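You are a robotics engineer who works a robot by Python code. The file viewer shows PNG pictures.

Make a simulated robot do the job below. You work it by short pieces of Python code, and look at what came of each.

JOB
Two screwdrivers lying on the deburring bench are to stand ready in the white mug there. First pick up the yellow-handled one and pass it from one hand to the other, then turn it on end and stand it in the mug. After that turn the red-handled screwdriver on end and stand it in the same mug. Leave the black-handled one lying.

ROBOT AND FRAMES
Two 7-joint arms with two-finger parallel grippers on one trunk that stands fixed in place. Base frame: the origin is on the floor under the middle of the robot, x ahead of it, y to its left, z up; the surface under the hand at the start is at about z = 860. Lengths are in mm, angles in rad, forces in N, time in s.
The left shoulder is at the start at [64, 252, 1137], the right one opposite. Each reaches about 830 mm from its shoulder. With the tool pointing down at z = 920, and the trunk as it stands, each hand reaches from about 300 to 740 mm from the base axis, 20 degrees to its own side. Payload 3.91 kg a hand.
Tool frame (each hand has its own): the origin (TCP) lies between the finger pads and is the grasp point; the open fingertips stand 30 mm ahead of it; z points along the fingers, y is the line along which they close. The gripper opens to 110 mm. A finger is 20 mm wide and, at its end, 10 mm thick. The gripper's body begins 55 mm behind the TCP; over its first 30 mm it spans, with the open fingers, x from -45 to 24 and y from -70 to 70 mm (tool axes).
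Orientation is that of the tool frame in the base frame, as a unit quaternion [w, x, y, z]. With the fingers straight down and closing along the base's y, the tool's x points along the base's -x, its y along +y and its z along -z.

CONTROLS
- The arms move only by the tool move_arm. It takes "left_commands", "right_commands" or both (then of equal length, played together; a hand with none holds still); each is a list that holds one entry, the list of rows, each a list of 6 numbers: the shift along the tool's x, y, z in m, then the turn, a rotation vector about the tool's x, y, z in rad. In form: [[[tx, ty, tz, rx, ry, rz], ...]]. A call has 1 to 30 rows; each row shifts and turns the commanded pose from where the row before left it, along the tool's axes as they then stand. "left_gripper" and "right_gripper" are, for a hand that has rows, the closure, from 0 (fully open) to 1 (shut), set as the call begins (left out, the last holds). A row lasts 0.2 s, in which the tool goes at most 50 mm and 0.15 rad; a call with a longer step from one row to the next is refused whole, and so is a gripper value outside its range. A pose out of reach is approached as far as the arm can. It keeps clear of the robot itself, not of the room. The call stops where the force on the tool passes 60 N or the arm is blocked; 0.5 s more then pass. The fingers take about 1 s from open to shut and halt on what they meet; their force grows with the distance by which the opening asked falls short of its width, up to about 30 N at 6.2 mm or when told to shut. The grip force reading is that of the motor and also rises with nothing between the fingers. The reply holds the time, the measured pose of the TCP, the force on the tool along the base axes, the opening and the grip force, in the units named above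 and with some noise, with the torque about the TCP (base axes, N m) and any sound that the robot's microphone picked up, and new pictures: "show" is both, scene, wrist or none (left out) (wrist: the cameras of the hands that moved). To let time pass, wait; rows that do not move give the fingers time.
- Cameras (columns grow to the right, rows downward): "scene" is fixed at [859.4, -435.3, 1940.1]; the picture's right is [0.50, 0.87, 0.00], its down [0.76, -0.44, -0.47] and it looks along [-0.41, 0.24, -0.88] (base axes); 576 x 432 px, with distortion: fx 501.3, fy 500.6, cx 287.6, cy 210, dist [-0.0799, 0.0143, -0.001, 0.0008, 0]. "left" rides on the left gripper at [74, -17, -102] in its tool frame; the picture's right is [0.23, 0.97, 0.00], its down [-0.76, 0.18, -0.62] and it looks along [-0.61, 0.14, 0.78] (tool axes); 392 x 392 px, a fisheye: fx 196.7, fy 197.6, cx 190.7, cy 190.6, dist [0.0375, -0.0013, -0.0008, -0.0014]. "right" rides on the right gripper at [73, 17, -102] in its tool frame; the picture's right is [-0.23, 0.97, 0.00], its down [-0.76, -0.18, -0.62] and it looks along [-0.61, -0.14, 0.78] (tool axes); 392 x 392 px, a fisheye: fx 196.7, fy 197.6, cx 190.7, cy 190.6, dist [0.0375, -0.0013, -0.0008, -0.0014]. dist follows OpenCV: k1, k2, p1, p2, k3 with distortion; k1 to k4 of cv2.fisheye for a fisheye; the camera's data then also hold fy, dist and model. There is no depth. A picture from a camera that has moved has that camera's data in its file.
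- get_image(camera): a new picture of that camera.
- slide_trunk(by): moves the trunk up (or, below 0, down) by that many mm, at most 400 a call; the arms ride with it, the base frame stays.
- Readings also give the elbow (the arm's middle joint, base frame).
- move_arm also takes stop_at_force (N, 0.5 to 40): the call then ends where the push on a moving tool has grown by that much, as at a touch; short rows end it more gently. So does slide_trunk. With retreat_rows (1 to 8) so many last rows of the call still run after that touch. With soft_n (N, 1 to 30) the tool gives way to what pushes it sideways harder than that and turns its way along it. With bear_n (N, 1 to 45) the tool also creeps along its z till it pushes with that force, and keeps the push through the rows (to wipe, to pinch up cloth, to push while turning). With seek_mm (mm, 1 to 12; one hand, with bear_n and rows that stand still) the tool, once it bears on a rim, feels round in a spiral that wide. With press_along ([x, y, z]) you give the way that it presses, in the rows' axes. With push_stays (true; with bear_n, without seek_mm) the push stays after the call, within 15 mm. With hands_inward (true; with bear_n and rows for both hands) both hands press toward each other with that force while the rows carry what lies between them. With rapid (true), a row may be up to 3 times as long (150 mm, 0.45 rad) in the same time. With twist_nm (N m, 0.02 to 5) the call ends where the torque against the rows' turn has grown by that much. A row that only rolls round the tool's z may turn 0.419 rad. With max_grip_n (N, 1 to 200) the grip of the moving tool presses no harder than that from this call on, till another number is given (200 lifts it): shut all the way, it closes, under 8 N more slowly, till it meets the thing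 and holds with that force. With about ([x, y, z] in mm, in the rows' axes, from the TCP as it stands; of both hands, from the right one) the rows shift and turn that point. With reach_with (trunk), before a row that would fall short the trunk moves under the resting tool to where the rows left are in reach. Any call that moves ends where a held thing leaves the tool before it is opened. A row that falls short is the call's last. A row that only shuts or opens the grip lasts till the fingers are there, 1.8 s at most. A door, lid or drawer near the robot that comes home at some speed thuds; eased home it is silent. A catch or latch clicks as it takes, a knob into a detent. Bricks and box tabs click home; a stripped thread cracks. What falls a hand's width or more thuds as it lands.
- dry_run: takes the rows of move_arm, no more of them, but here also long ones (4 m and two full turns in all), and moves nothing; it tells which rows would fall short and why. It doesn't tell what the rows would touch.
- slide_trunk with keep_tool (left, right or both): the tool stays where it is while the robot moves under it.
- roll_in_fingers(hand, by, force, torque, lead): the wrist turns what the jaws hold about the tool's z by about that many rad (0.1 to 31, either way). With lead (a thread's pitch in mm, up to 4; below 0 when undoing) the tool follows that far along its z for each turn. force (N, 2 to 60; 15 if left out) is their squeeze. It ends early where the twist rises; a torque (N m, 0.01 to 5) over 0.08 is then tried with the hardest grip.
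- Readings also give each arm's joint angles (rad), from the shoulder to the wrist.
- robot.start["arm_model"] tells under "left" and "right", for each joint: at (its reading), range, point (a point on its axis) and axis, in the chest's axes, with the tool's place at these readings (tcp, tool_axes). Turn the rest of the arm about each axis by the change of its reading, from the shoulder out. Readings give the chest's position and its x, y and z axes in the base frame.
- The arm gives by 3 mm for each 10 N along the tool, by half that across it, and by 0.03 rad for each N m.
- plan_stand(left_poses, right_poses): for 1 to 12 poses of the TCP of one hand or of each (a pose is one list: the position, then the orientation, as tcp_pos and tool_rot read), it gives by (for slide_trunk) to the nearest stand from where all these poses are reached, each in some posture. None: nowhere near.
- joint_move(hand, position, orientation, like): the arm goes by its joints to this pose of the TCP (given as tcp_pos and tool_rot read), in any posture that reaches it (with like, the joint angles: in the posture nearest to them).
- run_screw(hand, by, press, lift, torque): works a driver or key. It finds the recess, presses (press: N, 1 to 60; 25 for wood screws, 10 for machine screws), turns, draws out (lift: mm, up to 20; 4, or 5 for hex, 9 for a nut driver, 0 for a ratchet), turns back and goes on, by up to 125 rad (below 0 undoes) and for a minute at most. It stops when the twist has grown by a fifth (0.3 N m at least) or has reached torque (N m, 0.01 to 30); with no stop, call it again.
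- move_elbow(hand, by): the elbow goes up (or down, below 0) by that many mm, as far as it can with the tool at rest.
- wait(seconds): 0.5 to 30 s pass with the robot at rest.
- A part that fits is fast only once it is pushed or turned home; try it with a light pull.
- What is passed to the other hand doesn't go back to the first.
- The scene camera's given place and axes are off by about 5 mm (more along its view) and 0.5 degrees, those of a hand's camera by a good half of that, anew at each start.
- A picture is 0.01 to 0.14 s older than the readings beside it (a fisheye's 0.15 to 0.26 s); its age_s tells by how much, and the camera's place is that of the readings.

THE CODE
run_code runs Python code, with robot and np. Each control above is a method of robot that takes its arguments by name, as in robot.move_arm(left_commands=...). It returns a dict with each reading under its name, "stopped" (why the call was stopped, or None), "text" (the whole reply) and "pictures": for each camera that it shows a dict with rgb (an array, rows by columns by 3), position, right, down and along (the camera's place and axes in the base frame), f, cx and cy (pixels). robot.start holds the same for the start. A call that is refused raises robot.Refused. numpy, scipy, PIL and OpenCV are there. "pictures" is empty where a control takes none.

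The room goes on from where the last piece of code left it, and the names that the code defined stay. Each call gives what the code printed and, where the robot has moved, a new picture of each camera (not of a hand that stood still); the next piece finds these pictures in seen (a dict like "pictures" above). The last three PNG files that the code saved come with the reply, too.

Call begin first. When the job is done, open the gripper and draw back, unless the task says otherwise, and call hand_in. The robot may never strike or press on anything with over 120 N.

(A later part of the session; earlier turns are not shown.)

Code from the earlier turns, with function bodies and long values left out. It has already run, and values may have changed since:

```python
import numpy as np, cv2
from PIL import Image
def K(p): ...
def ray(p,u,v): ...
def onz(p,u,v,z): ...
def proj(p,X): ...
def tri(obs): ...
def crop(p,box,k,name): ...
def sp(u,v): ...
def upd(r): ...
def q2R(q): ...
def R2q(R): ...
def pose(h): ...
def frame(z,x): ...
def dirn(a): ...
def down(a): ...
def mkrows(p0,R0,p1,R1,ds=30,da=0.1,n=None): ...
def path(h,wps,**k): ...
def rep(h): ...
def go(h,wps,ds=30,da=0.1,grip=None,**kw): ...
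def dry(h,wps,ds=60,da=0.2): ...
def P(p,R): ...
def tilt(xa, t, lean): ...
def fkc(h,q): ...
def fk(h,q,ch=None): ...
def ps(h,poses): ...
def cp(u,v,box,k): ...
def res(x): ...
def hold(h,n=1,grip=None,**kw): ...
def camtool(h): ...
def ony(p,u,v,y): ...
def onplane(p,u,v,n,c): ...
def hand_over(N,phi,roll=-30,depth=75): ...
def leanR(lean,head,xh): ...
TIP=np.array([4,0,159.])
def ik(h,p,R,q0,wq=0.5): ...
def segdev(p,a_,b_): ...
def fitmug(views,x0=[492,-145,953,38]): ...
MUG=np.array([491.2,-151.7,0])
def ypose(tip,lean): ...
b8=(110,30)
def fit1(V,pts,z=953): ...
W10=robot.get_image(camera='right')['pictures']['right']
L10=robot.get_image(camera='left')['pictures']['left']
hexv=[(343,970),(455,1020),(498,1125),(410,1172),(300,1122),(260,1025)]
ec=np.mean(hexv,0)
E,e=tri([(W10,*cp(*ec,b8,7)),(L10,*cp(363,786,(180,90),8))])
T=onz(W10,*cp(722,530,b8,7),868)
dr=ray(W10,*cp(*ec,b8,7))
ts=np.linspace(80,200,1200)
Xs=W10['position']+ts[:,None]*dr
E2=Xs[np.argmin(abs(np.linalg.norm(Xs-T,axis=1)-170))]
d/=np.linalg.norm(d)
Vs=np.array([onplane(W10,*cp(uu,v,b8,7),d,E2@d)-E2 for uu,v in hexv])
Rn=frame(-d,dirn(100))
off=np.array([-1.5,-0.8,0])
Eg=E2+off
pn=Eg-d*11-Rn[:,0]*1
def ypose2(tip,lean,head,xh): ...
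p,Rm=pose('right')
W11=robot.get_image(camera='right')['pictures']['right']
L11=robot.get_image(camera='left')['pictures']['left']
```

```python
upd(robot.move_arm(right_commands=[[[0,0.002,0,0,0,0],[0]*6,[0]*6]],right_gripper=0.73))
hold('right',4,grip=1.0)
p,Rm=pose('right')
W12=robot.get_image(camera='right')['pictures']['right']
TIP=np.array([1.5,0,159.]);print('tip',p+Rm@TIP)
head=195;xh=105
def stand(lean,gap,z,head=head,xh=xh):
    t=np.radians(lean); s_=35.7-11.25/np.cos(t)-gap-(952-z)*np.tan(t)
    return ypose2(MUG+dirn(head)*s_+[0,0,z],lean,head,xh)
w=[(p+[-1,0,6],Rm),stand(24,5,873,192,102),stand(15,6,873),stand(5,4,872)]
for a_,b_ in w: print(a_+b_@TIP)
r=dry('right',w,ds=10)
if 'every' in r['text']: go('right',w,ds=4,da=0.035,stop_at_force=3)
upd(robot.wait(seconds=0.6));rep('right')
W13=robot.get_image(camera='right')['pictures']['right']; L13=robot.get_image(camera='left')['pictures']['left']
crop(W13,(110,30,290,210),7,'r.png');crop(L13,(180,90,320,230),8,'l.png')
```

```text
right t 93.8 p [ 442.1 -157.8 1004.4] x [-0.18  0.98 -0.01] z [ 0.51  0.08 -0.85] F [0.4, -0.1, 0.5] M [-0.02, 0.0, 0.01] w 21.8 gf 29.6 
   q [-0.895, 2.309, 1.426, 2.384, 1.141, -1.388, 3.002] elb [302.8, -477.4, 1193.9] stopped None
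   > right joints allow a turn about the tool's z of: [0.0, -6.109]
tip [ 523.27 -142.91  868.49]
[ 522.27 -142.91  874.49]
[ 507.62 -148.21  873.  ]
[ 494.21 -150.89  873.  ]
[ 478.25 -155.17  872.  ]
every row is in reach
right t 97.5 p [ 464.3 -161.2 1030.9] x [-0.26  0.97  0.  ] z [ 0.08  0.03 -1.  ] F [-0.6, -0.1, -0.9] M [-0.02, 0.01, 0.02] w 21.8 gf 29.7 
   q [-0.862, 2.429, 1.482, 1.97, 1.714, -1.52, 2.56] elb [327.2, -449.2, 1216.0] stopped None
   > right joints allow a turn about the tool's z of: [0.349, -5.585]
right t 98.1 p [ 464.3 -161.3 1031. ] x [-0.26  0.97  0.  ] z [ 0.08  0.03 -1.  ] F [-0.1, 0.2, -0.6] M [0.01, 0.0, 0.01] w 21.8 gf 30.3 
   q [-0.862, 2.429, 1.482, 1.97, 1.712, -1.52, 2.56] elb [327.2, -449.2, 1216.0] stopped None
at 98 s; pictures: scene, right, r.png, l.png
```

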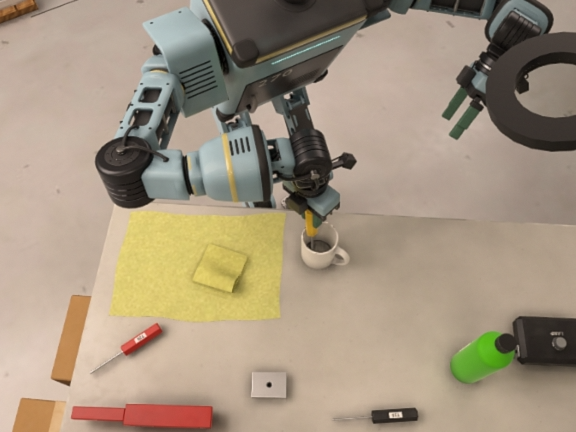

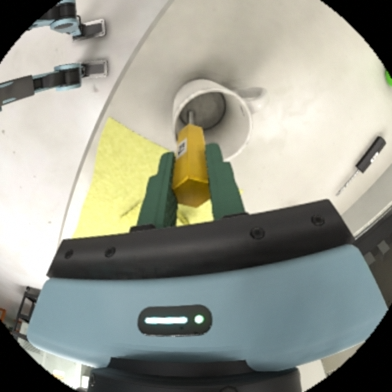

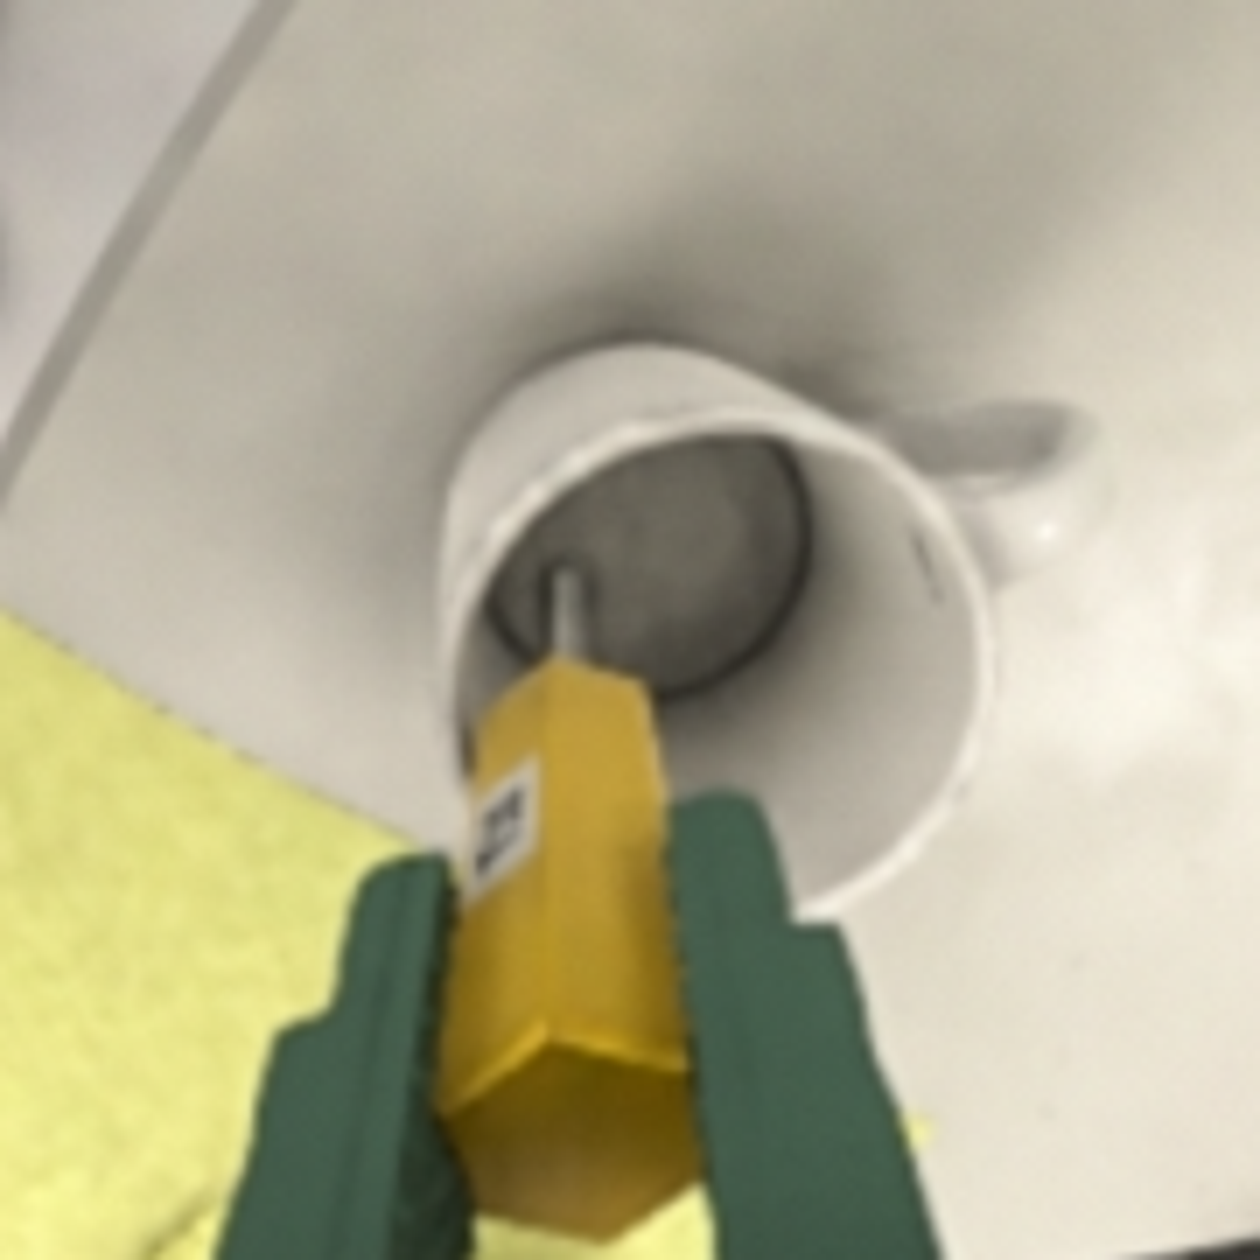

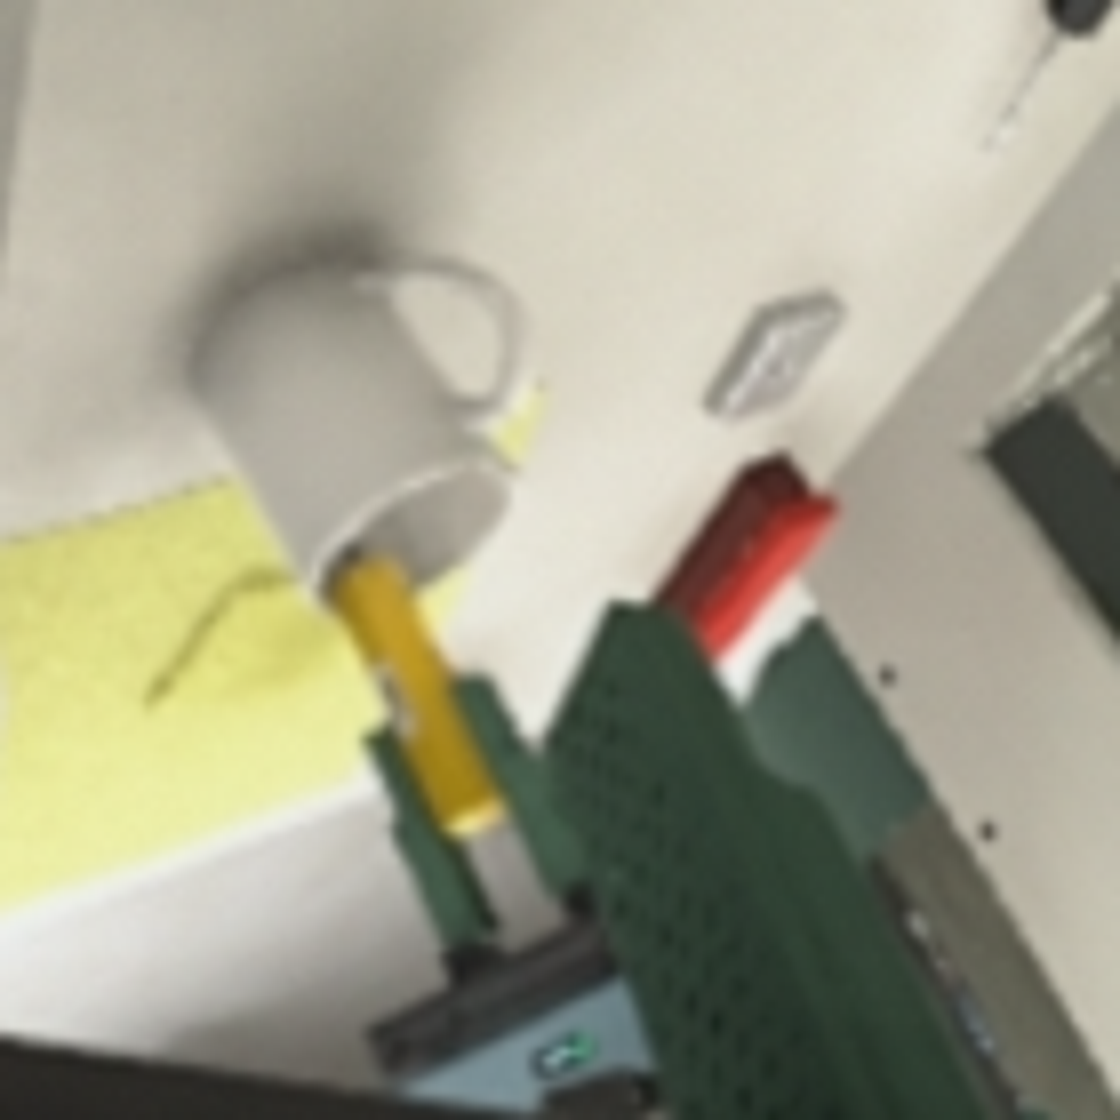

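```python
rim13=[cp(uu,v,b8,7) for uu,v in [(452,720),(455,630),(490,545),(560,470),(650,428),(750,420),(850,445),(930,510),(980,600),(985,700),(950,795),(890,870),(815,915)]]
c13=fit1(W13,rim13,952);print('rim',c13)
bot=[cp(uu,v,b8,7) for uu,v in [(487,605),(530,662),(680,692),(750,655),(795,590),(806,520),(790,460)]]
cb=fit1(W13,bot,866);print('bot',cb)
p,Rm=pose('right');T=onz(W13,*cp(567,568,b8,7),(p+Rm@TIP)[2]);print('tip',T,T[:2]-cb[:2],T[:2]-c13[:2])
A=T-Rm[:,2]*(952-T[2]);print('axis at rim',A[:2]-c13[:2],np.linalg.norm(A[:2]-c13[:2]))
go('right',[(p-[0,0,11],Rm)],ds=0.8,stop_at_force=2)
upd(robot.wait(seconds=0.6));rep('right');p,Rm=pose('right');print(p+Rm@TIP)
```

```text
rim [ 493.01 -151.48   38.89]
bot [ 492.34 -149.32   32.96]
tip [ 477.33 -153.46  872.62] [-15.01  -4.14] [-15.68  -1.98]
axis at rim [-22.3  -4.1] 22.676945023033102
right t 100.3 p [ 464.1 -160.  1026.4] x [-0.26  0.97  0.  ] z [ 0.08  0.03 -1.  ] F [0.4, -0.1, 0.9] M [0.01, -0.03, 0.0] w 21.8 gf 29.9 
   q [-0.867, 2.428, 1.473, 1.974, 1.703, -1.51, 2.562] elb [325.9, -447.9, 1212.1] stopped stopped in row 8 (right hand): the force on the tool changed by as much as was asked; the commanded pose now lies on the row's line, as far along as the tool got
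   > right joints allow a turn about the tool's z of: [0.349, -5.585]
   > stopped in row 8 (right hand): the force on the tool changed by as much as was asked; the commanded pose now lies on the row's line, as far along as the tool got
right t 100.9 p [ 464.2 -160.  1026.4] x [-0.26  0.97  0.  ] z [ 0.08  0.03 -1.  ] F [0.3, 0.5, -0.2] M [0.01, -0.02, 0.01] w 21.8 gf 29.8 
   q [-0.867, 2.428, 1.473, 1.974, 1.703, -1.51, 2.562] elb [325.9, -447.9, 1212.1] stopped None
[ 477.07 -154.31  868.02]
at 101 s; pictures: scene, right
```

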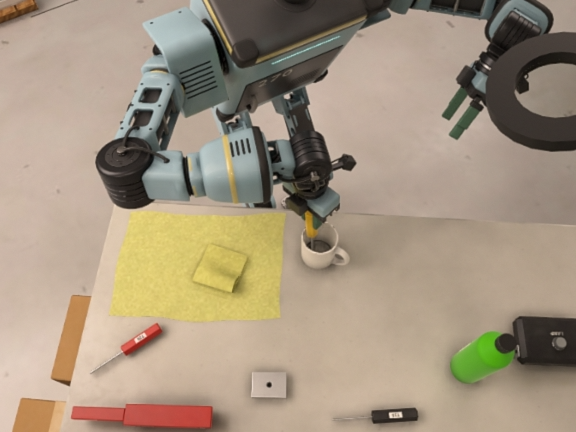

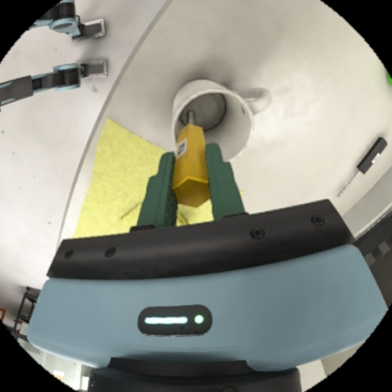

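```python
upd(robot.move_arm(right_commands=[[[0,0,0,-0.007,0,0]]*2+[[0]*6]],about=[1.5,0,159]));rep('right')
hold('right',4,grip=1-26/110)
A1=robot.get_image(camera='right')['pictures']['right']
hold('right',3,grip=1-32/110)
A2=robot.get_image(camera='right')['pictures']['right']
hold('right',3,grip=1-60/110)
A3=robot.get_image(camera='right')['pictures']['right']
upd(robot.wait(seconds=10))
A4=robot.get_image(camera='right')['pictures']['right']
def tile(ps,box,k,name,cols=2):
    w_,h_=(box[2]-box[0])*k,(box[3]-box[1])*k
    im=Image.new('RGB',(w_*cols,h_*((len(ps)+cols-1)//cols)))
    for i,pp in enumerate(ps): im.paste(Image.fromarray(pp['rgb']).crop(box).resize((w_,h_),Image.BICUBIC),(w_*(i%cols),h_*(i//cols)))
    im.save(name)
tile([A1,A2,A3,A4],(130,70,270,220),5,'r.png')
```

```text
right t 101.5 p [ 463.3 -160.1 1025.9] x [-0.26  0.97  0.  ] z [ 0.1   0.03 -0.99] F [-0.1, 0.0, 0.0] M [0.0, -0.02, -0.03] w 21.8 gf 29.6 
   q [-0.866, 2.421, 1.471, 1.991, 1.693, -1.501, 2.571] elb [324.2, -448.8, 1212.7] stopped None
   > right joints allow a turn about the tool's z of: [0.349, -5.585]
right t 103.1 p [ 462.6 -160.2 1027.7] x [-0.26  0.97  0.  ] z [ 0.1   0.03 -0.99] F [-0.8, -0.2, 0.2] M [-0.01, 0.02, -0.04] w 25.7 gf 0.1 
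   q [-0.864, 2.419, 1.471, 1.995, 1.693, -1.501, 2.573] elb [324.1, -452.5, 1212.8] stopped None
   > right joints allow a turn about the tool's z of: [0.349, -5.585]
right t 104.1 p [ 462.6 -160.2 1027.7] x [-0.26  0.97  0.  ] z [ 0.1   0.03 -0.99] F [-0.9, -0.5, -1.0] M [0.0, 0.0, 0.0] w 31.5 gf 0.1 
   q [-0.864, 2.419, 1.471, 1.995, 1.693, -1.501, 2.573] elb [324.1, -452.5, 1212.8] stopped None
   > right joints allow a turn about the tool's z of: [0.349, -5.585]
right t 105.3 p [ 462.6 -160.3 1027.7] x [-0.26  0.97  0.  ] z [ 0.1   0.03 -0.99] F [-1.1, 0.2, 0.6] M [-0.01, 0.0, 0.0] w 59.6 gf 0.1 
   q [-0.864, 2.419, 1.471, 1.995, 1.693, -1.501, 2.574] elb [324.1, -452.5, 1212.8] stopped None
   > right joints allow a turn about the tool's z of: [0.349, -5.585]
at 115 s; pictures: scene, right, r.png
```

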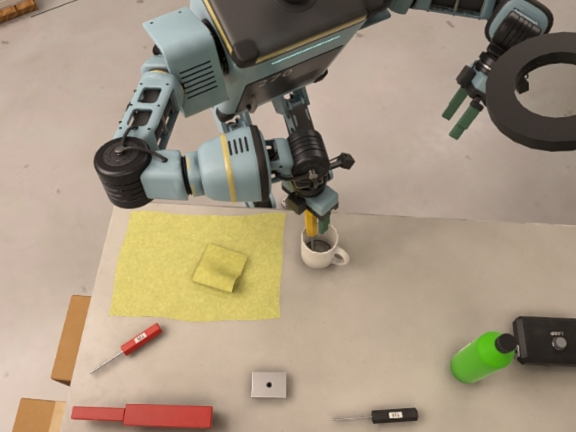

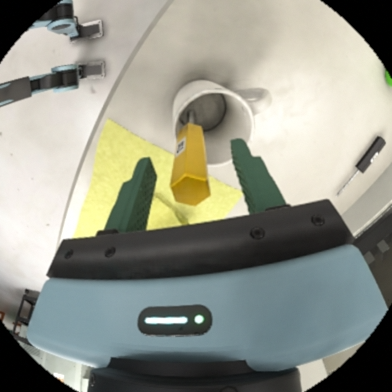

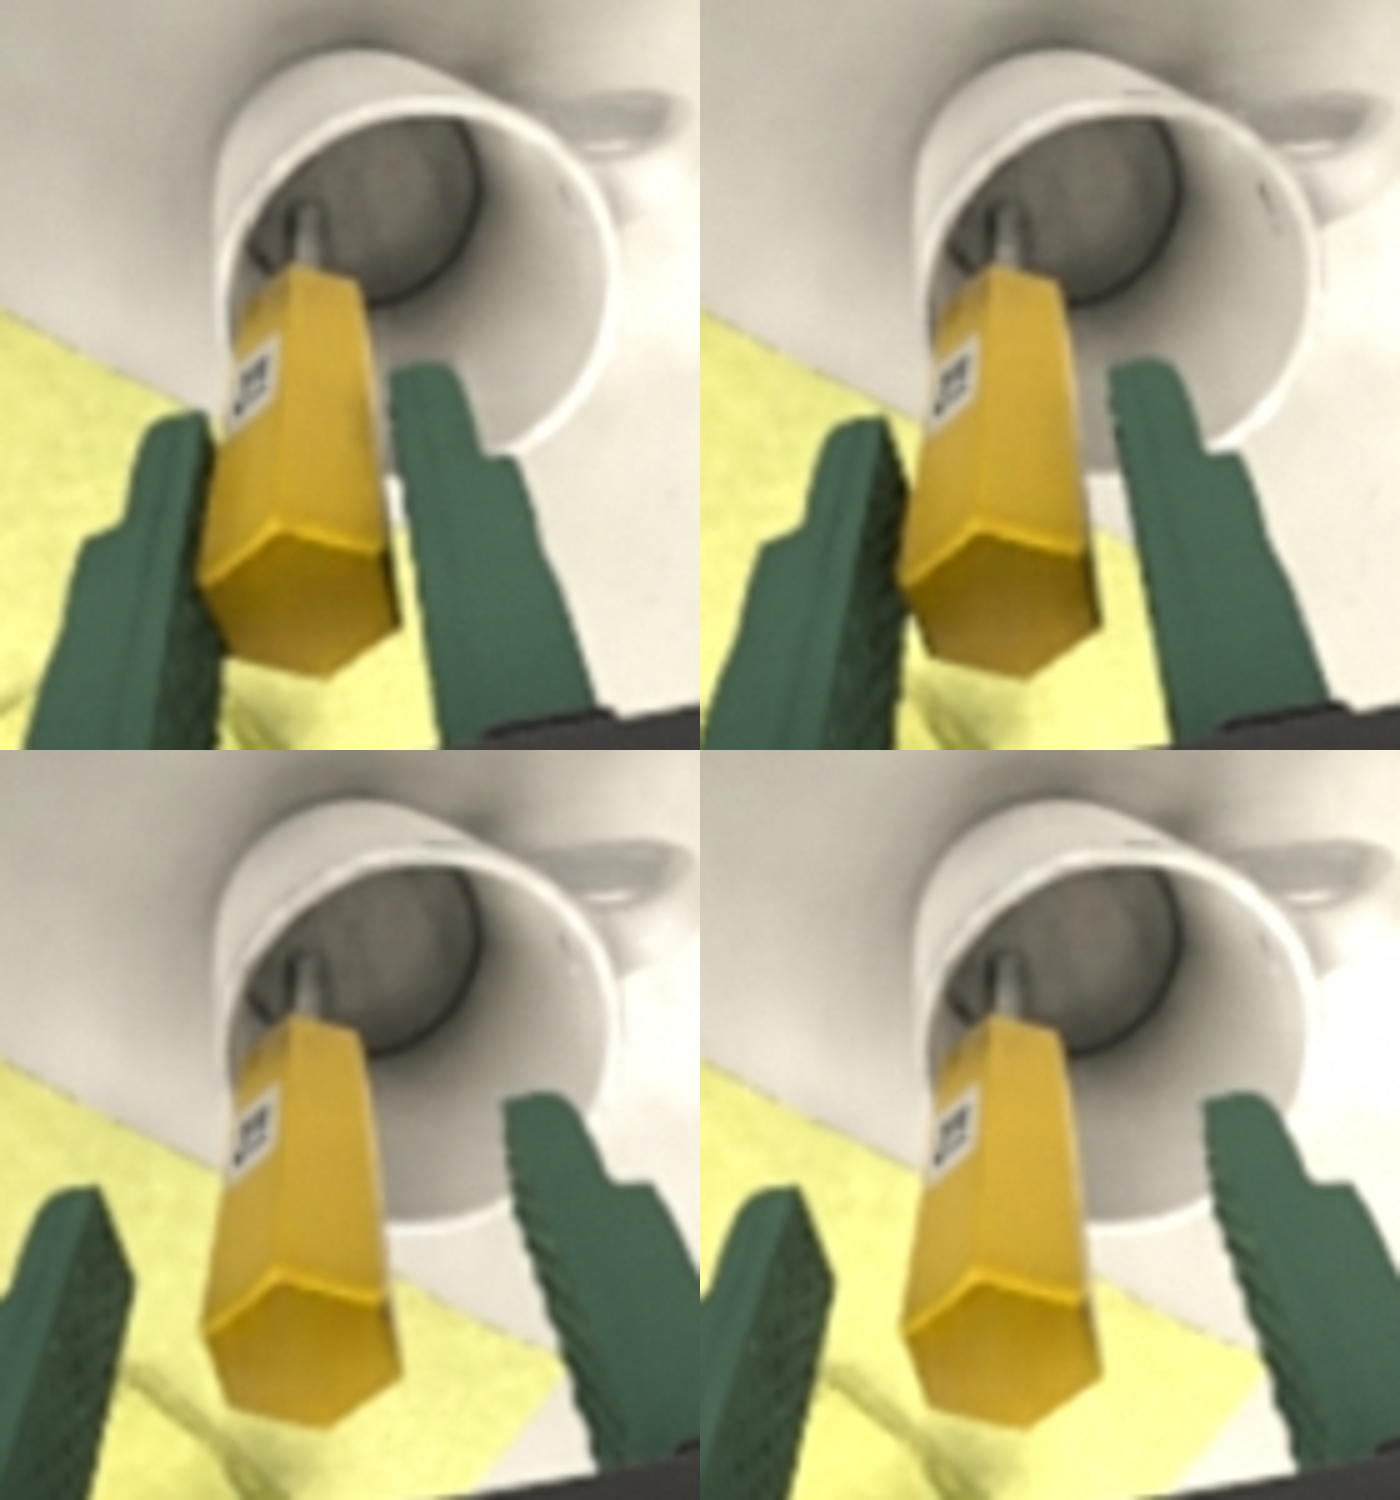

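```python
p,Rm=pose('right')
ra=275.5; ur=dirn(ra); rneck=np.array([482,-629,871.]); 
Rp=tilt(ra-180,25,ra); cr=rneck-ur*62; gr=cr-Rp[:,2]*23.5
w=[(p-Rm[:,2]*65,Rm),(np.array([455,-260,1110.]),down(105)),(gr+[0,0,150]-ur*30,Rp),(gr+[0,0,70]-ur*20,Rp)]
r=dry('right',w+[(gr,Rp)],ds=30)
if 'every' in r['text']:
    go('right',w[:1],ds=8)
    go('right',w[1:],ds=25,da=0.08)
    upd(robot.wait(seconds=0.6))
    X1=robot.get_image(camera='right')['pictures']['right']
    crop(X1,(80,20,320,260),6,'r.png')
```

```text
every row is in reach
right t 117.6 p [ 457.  -162.  1091.2] x [-0.26  0.97  0.01] z [ 0.09  0.03 -0.99] F [-0.7, 0.5, -0.4] M [-0.01, -0.03, -0.03] w 59.6 gf 0.0 
   q [-0.777, 2.424, 1.538, 1.957, 1.812, -1.595, 2.553] elb [313.3, -447.1, 1247.1] stopped None
   > right joints allow a turn about the tool's z of: [0.524, -5.585]
right t 122.0 p [ 473.4 -538.2  961.5] x [-0.09  0.9  -0.42] z [ 0.04 -0.42 -0.91] F [0.0, 0.2, -0.3] M [0.0, 0.0, 0.03] w 59.6 gf 0.1 
   q [-0.674, 1.859, 1.026, 1.777, 1.251, -1.587, 1.957] elb [176.4, -563.5, 1177.1] stopped None
   > right joints allow a turn about the tool's z of: [1.047, -4.887]
at 123 s; pictures: scene, right, r.png
```

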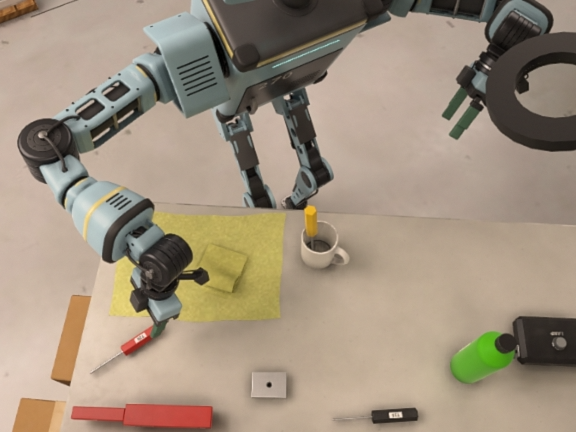

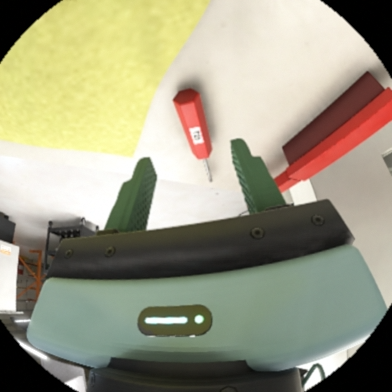

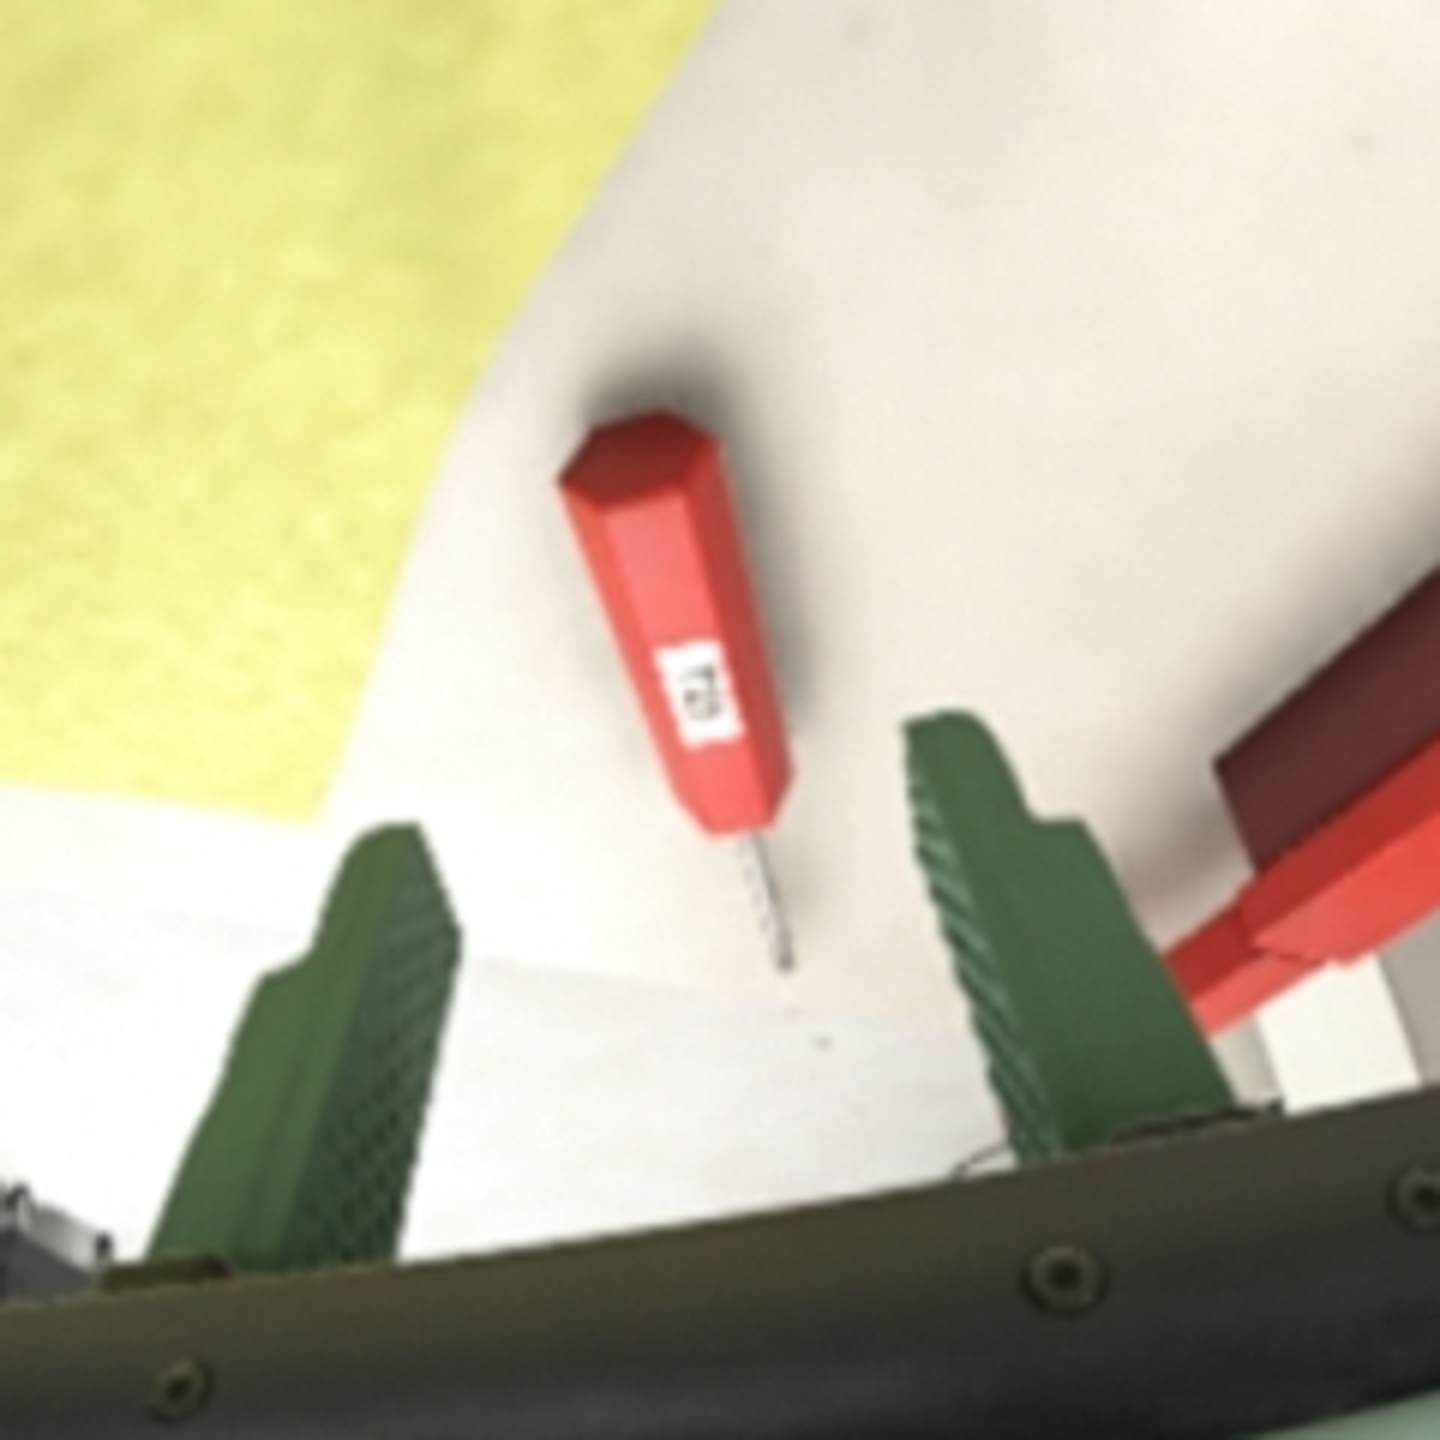

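```python
b9=(80,20)
pts={}
for n_,(uu,v,z) in dict(el=(557,485,871.3),er=(718,441,871.3),etl=(603,511,882.5),etr=(683,490,882.5),ntl=(708,838,882.5),ntr=(768,825,882.5),nr=(794,772,871.3),tip=(786,968,871.3)).items():
    pts[n_]=onz(X1,*cp(uu,v,b9,6),z);print(n_,pts[n_])
Er=(pts['el']+pts['er']+pts['etl']+pts['etr'])/4; Nr=(pts['ntl']+pts['ntr'])/2
dd=(Nr-Er)[:2];print(Er,Nr,np.linalg.norm(dd),np.degrees(np.arctan2(dd[1],dd[0])));dd=(pts['tip']-Er)[:2];print(np.linalg.norm(dd),np.degrees(np.arctan2(dd[1],dd[0])))
p,Rm=pose('right');print(Rm.T@(X1['position']-p),Rm.T@(Er-p),Rm.T@(Nr-p))
```

```text
el [ 463.89 -541.04  871.3 ]
er [ 489.11 -537.37  871.3 ]
etl [ 470.68 -538.77  882.5 ]
etr [ 482.6  -537.14  882.5 ]
ntl [ 478.92 -624.61  882.5 ]
ntr [ 491.3  -623.02  882.5 ]
nr [ 498.42 -621.33  871.3 ]
tip [ 494.76 -703.91  871.3 ]
[ 476.57 -538.58  876.9 ] [ 485.11 -623.82  882.5 ] 85.66702275623274 -84.27677018035692
166.3363793184439 -83.72028619937248
[  72.63   15.92 -101.64] [35.5   3.3  76.57] [-44.35   3.66 108.09]
at 123 s; pictures: none, as the robot has not moved
```

```python
ra=275.9; ur=dirn(ra); Rp=tilt(ra-180,25,ra)
cr=np.array([476.2,-538.6,871.3])+ur*26; gr=cr-Rp[:,2]*23
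print(gr)
go('right',[(gr+[0,0,30]-ur*8,Rp),(gr+[0,0,10],Rp)],ds=8,grip=1-50/110)
go('right',[(gr-[0,0,6],Rp)],ds=1.2,stop_at_force=3)
upd(robot.wait(seconds=0.6));rep('right')
X2=robot.get_image(camera='right')['pictures']['right']
crop(X2,(80,20,320,260),6,'r.png')
```

```text
[ 477.87 -554.79  892.15]
right t 124.8 p [ 477.8 -554.6  903.5] x [-0.09  0.9  -0.42] z [ 0.04 -0.42 -0.91] F [-0.2, -0.2, -0.3] M [0.0, 0.03, 0.01] w 49.5 gf 0.1 
   q [-0.822, 1.876, 1.012, 1.696, 1.204, -1.433, 1.963] elb [185.5, -562.4, 1159.8] stopped None
   > right joints allow a turn about the tool's z of: [1.047, -4.887]
right t 127.8 p [ 476.4 -553.8  891.5] x [-0.09  0.9  -0.42] z [ 0.04 -0.42 -0.91] F [0.0, -1.3, -0.3] M [-0.02, 0.03, 0.0] w 49.5 gf 0.0 
   q [-0.841, 1.883, 0.997, 1.689, 1.199, -1.398, 1.974] elb [187.3, -561.7, 1160.4] stopped stopped in row 13 (right hand): the force on the tool changed by as much as was asked; the commanded pose now lies on the row's line, as far along as the tool got
   > right joints allow a turn about the tool's z of: [1.047, -5.061]
   > stopped in row 13 (right hand): the force on the tool changed by as much as was asked; the commanded pose now lies on the row's line, as far along as the tool got
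right t 128.4 p [ 476.4 -554.   891.5] x [-0.09  0.9  -0.42] z [ 0.04 -0.42 -0.91] F [-0.3, 0.5, 0.5] M [0.02, -0.01, -0.01] w 49.5 gf 0.0 
   q [-0.841, 1.883, 0.997, 1.689, 1.199, -1.398, 1.974] elb [189.0, -559.9, 1159.4] stopped None
at 128 s; pictures: scene, right, r.png
```

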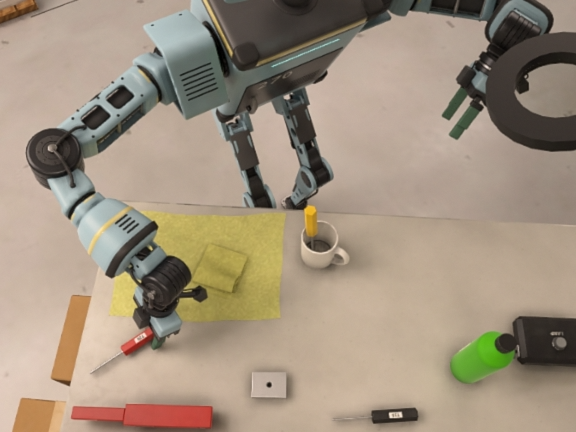

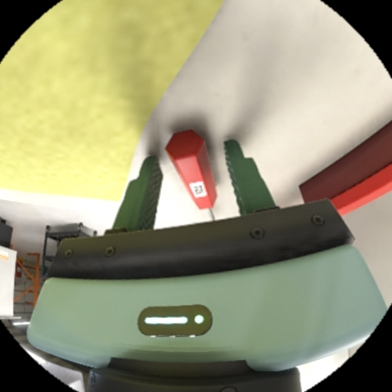

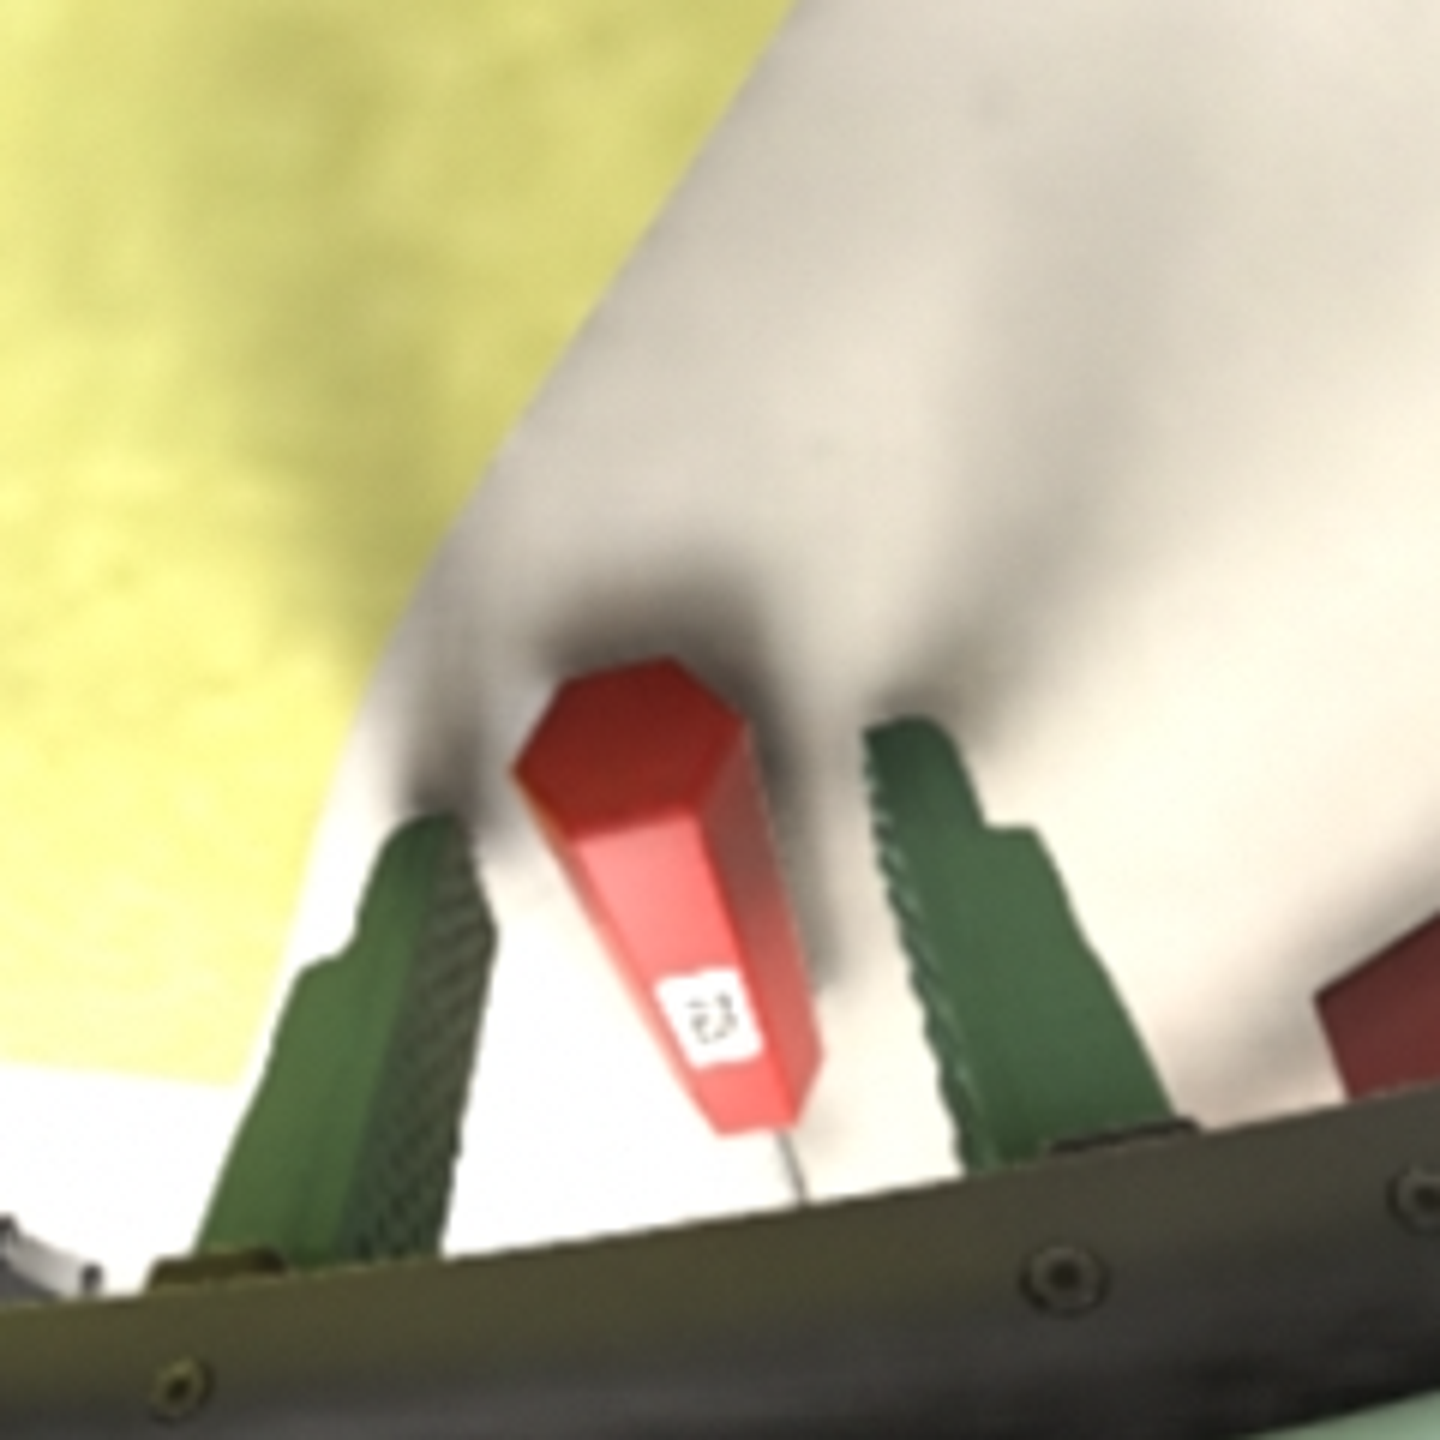

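```python
p,Rm=pose('right')
go('right',[(p+[0.5,0,1.0],Rm)])
hold('right',3,grip=0.72)
hold('right',5,grip=1.0)
pg,Rg=pose('right')
X3=robot.get_image(camera='right')['pictures']['right']
go('right',[(pg+[0,0,25],Rg)],ds=6)
go('right',[(pg+[0,0,110],Rg)],ds=18)
upd(robot.wait(seconds=0.6));rep('right')
X4=robot.get_image(camera='right')['pictures']['right']
tile([X3,X4],(130,100,260,240),6,'r.png')
```

```text
right t 128.9 p [ 477.1 -554.1  893.5] x [-0.09  0.9  -0.42] z [ 0.04 -0.42 -0.91] F [-0.1, 0.5, -0.7] M [-0.01, -0.01, 0.01] w 49.5 gf 0.2 
   q [-0.84, 1.881, 0.998, 1.691, 1.199, -1.4, 1.972] elb [189.0, -559.9, 1159.4] stopped None
   > right joints allow a turn about the tool's z of: [1.047, -5.061]
right t 129.9 p [ 478.  -555.8  892.6] x [-0.1   0.9  -0.42] z [ 0.05 -0.42 -0.91] F [-0.3, 0.0, -0.5] M [0.0, -0.03, 0.0] w 30.7 gf 0.1 
   q [-0.84, 1.881, 0.997, 1.689, 1.197, -1.396, 1.963] elb [189.0, -559.9, 1159.4] stopped None
   > right joints allow a turn about the tool's z of: [1.047, -5.061]
right t 131.3 p [ 478.  -555.8  892.7] x [-0.1   0.9  -0.42] z [ 0.05 -0.42 -0.91] F [-0.3, -0.1, 0.5] M [-0.01, -0.03, 0.01] w 24.7 gf 30.1 
   q [-0.84, 1.881, 0.997, 1.689, 1.197, -1.396, 1.963] elb [189.0, -559.9, 1159.4] stopped None
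   > right joints allow a turn about the tool's z of: [1.047, -5.061]
right t 132.7 p [ 477.3 -553.8  916.9] x [-0.1   0.9  -0.42] z [ 0.05 -0.42 -0.91] F [-0.2, -0.1, -1.3] M [-0.01, -0.04, -0.01] w 25.6 gf 0.1 
   q [-0.782, 1.866, 1.009, 1.709, 1.215, -1.454, 1.936] elb [179.5, -564.1, 1167.8] stopped None
   > right joints allow a turn about the tool's z of: [1.047, -4.887]
right t 133.8 p [ 477.6 -555.1  943.1] x [-0.1   0.9  -0.42] z [ 0.05 -0.42 -0.91] F [0.6, -0.1, 0.2] M [-0.03, 0.06, -0.03] w 0.1 gf 23.2 
   q [-0.719, 1.859, 1.009, 1.714, 1.239, -1.508, 1.908] elb [179.7, -565.9, 1170.9] stopped stopped in row 3 (right hand): the held thing left the tool; the commanded pose is now the measured one
   > right joints allow a turn about the tool's z of: [1.047, -4.887]
   > stopped in row 3 (right hand): the held thing left the tool; the commanded pose is now the measured one
right t 134.4 p [ 477.3 -554.8  943.5] x [-0.1   0.9  -0.42] z [ 0.05 -0.42 -0.91] F [-0.5, 0.7, -0.4] M [-0.06, 0.02, -0.02] w 0.1 gf 23.6 
   q [-0.717, 1.859, 1.009, 1.716, 1.239, -1.508, 1.908] elb [178.1, -563.9, 1173.6] stopped None
at 134 s; pictures: scene, right, r.png
```

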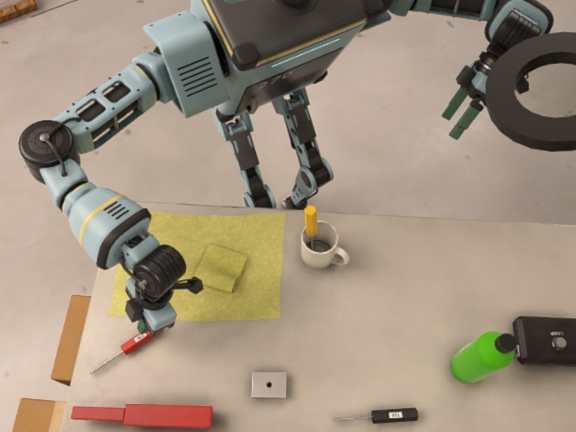

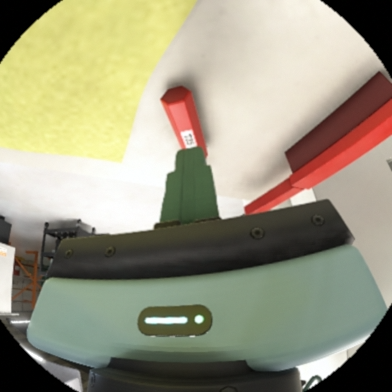

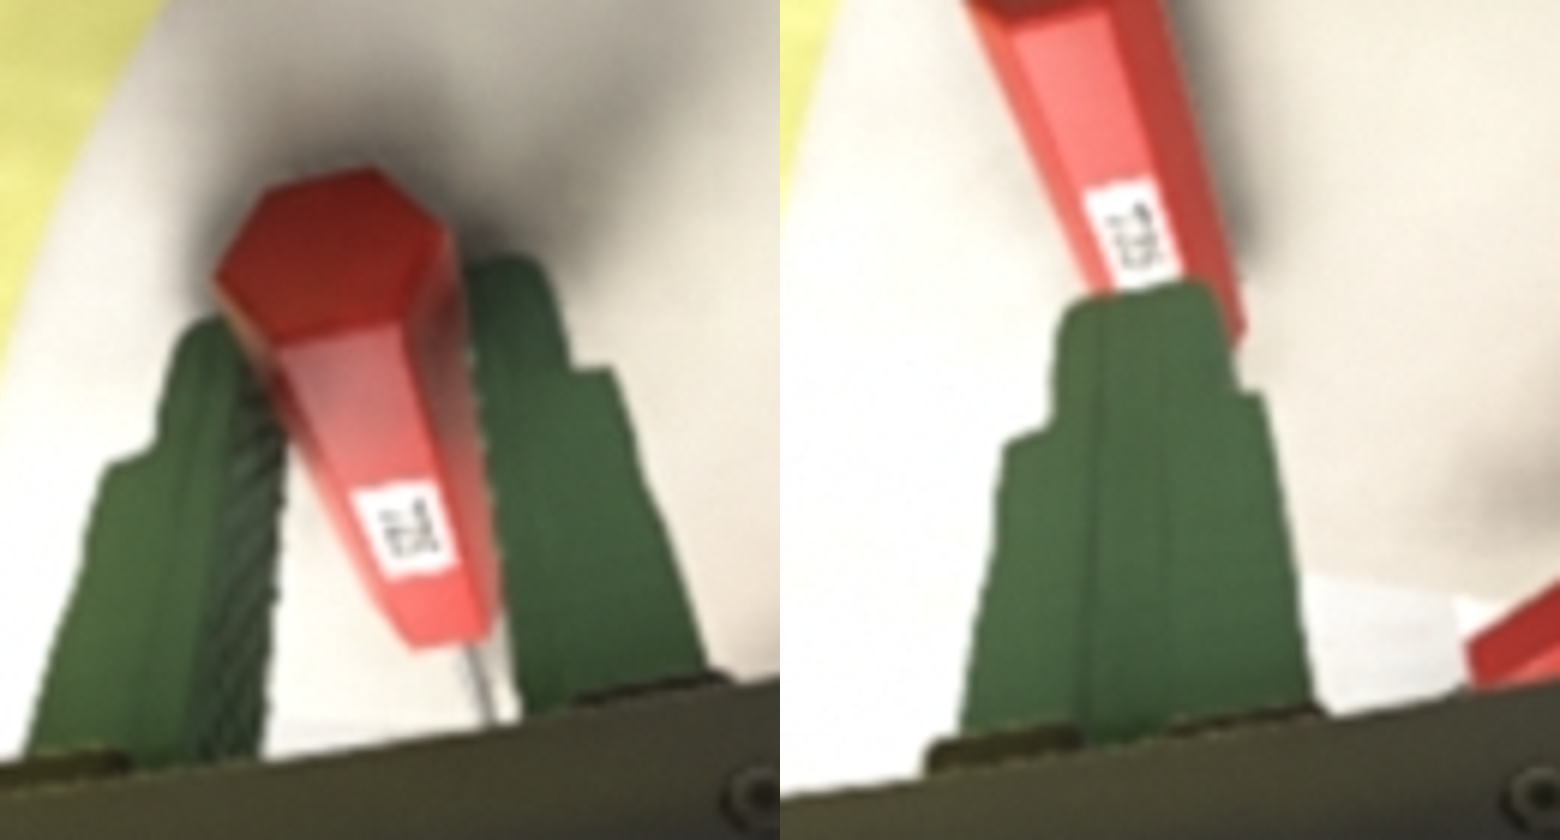

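```python
p,Rm=pose('right')
go('right',[(p+[0,8,5],Rm)],grip=1-55/110)
upd(robot.wait(seconds=1.0));rep('right')
X5=robot.get_image(camera='right')['pictures']['right']
crop(X5,(80,20,320,260),6,'r.png')
```

```text
right t 135.3 p [ 478.1 -545.7  948. ] x [-0.1   0.9  -0.42] z [ 0.05 -0.42 -0.91] F [0.3, -0.4, -0.9] M [0.01, 0.01, -0.04] w 55.1 gf 0.1 
   q [-0.707, 1.866, 1.011, 1.737, 1.246, -1.527, 1.929] elb [180.5, -563.0, 1177.0] stopped None
   > right joints allow a turn about the tool's z of: [1.047, -4.887]
right t 136.3 p [ 478.  -546.1  948.3] x [-0.1   0.9  -0.42] z [ 0.05 -0.42 -0.91] F [0.4, -0.3, 0.0] M [-0.02, -0.02, 0.01] w 55.1 gf 0.0 
   q [-0.707, 1.866, 1.011, 1.735, 1.246, -1.527, 1.929] elb [180.5, -563.0, 1177.0] stopped None
at 136 s; pictures: scene, right, r.png
```

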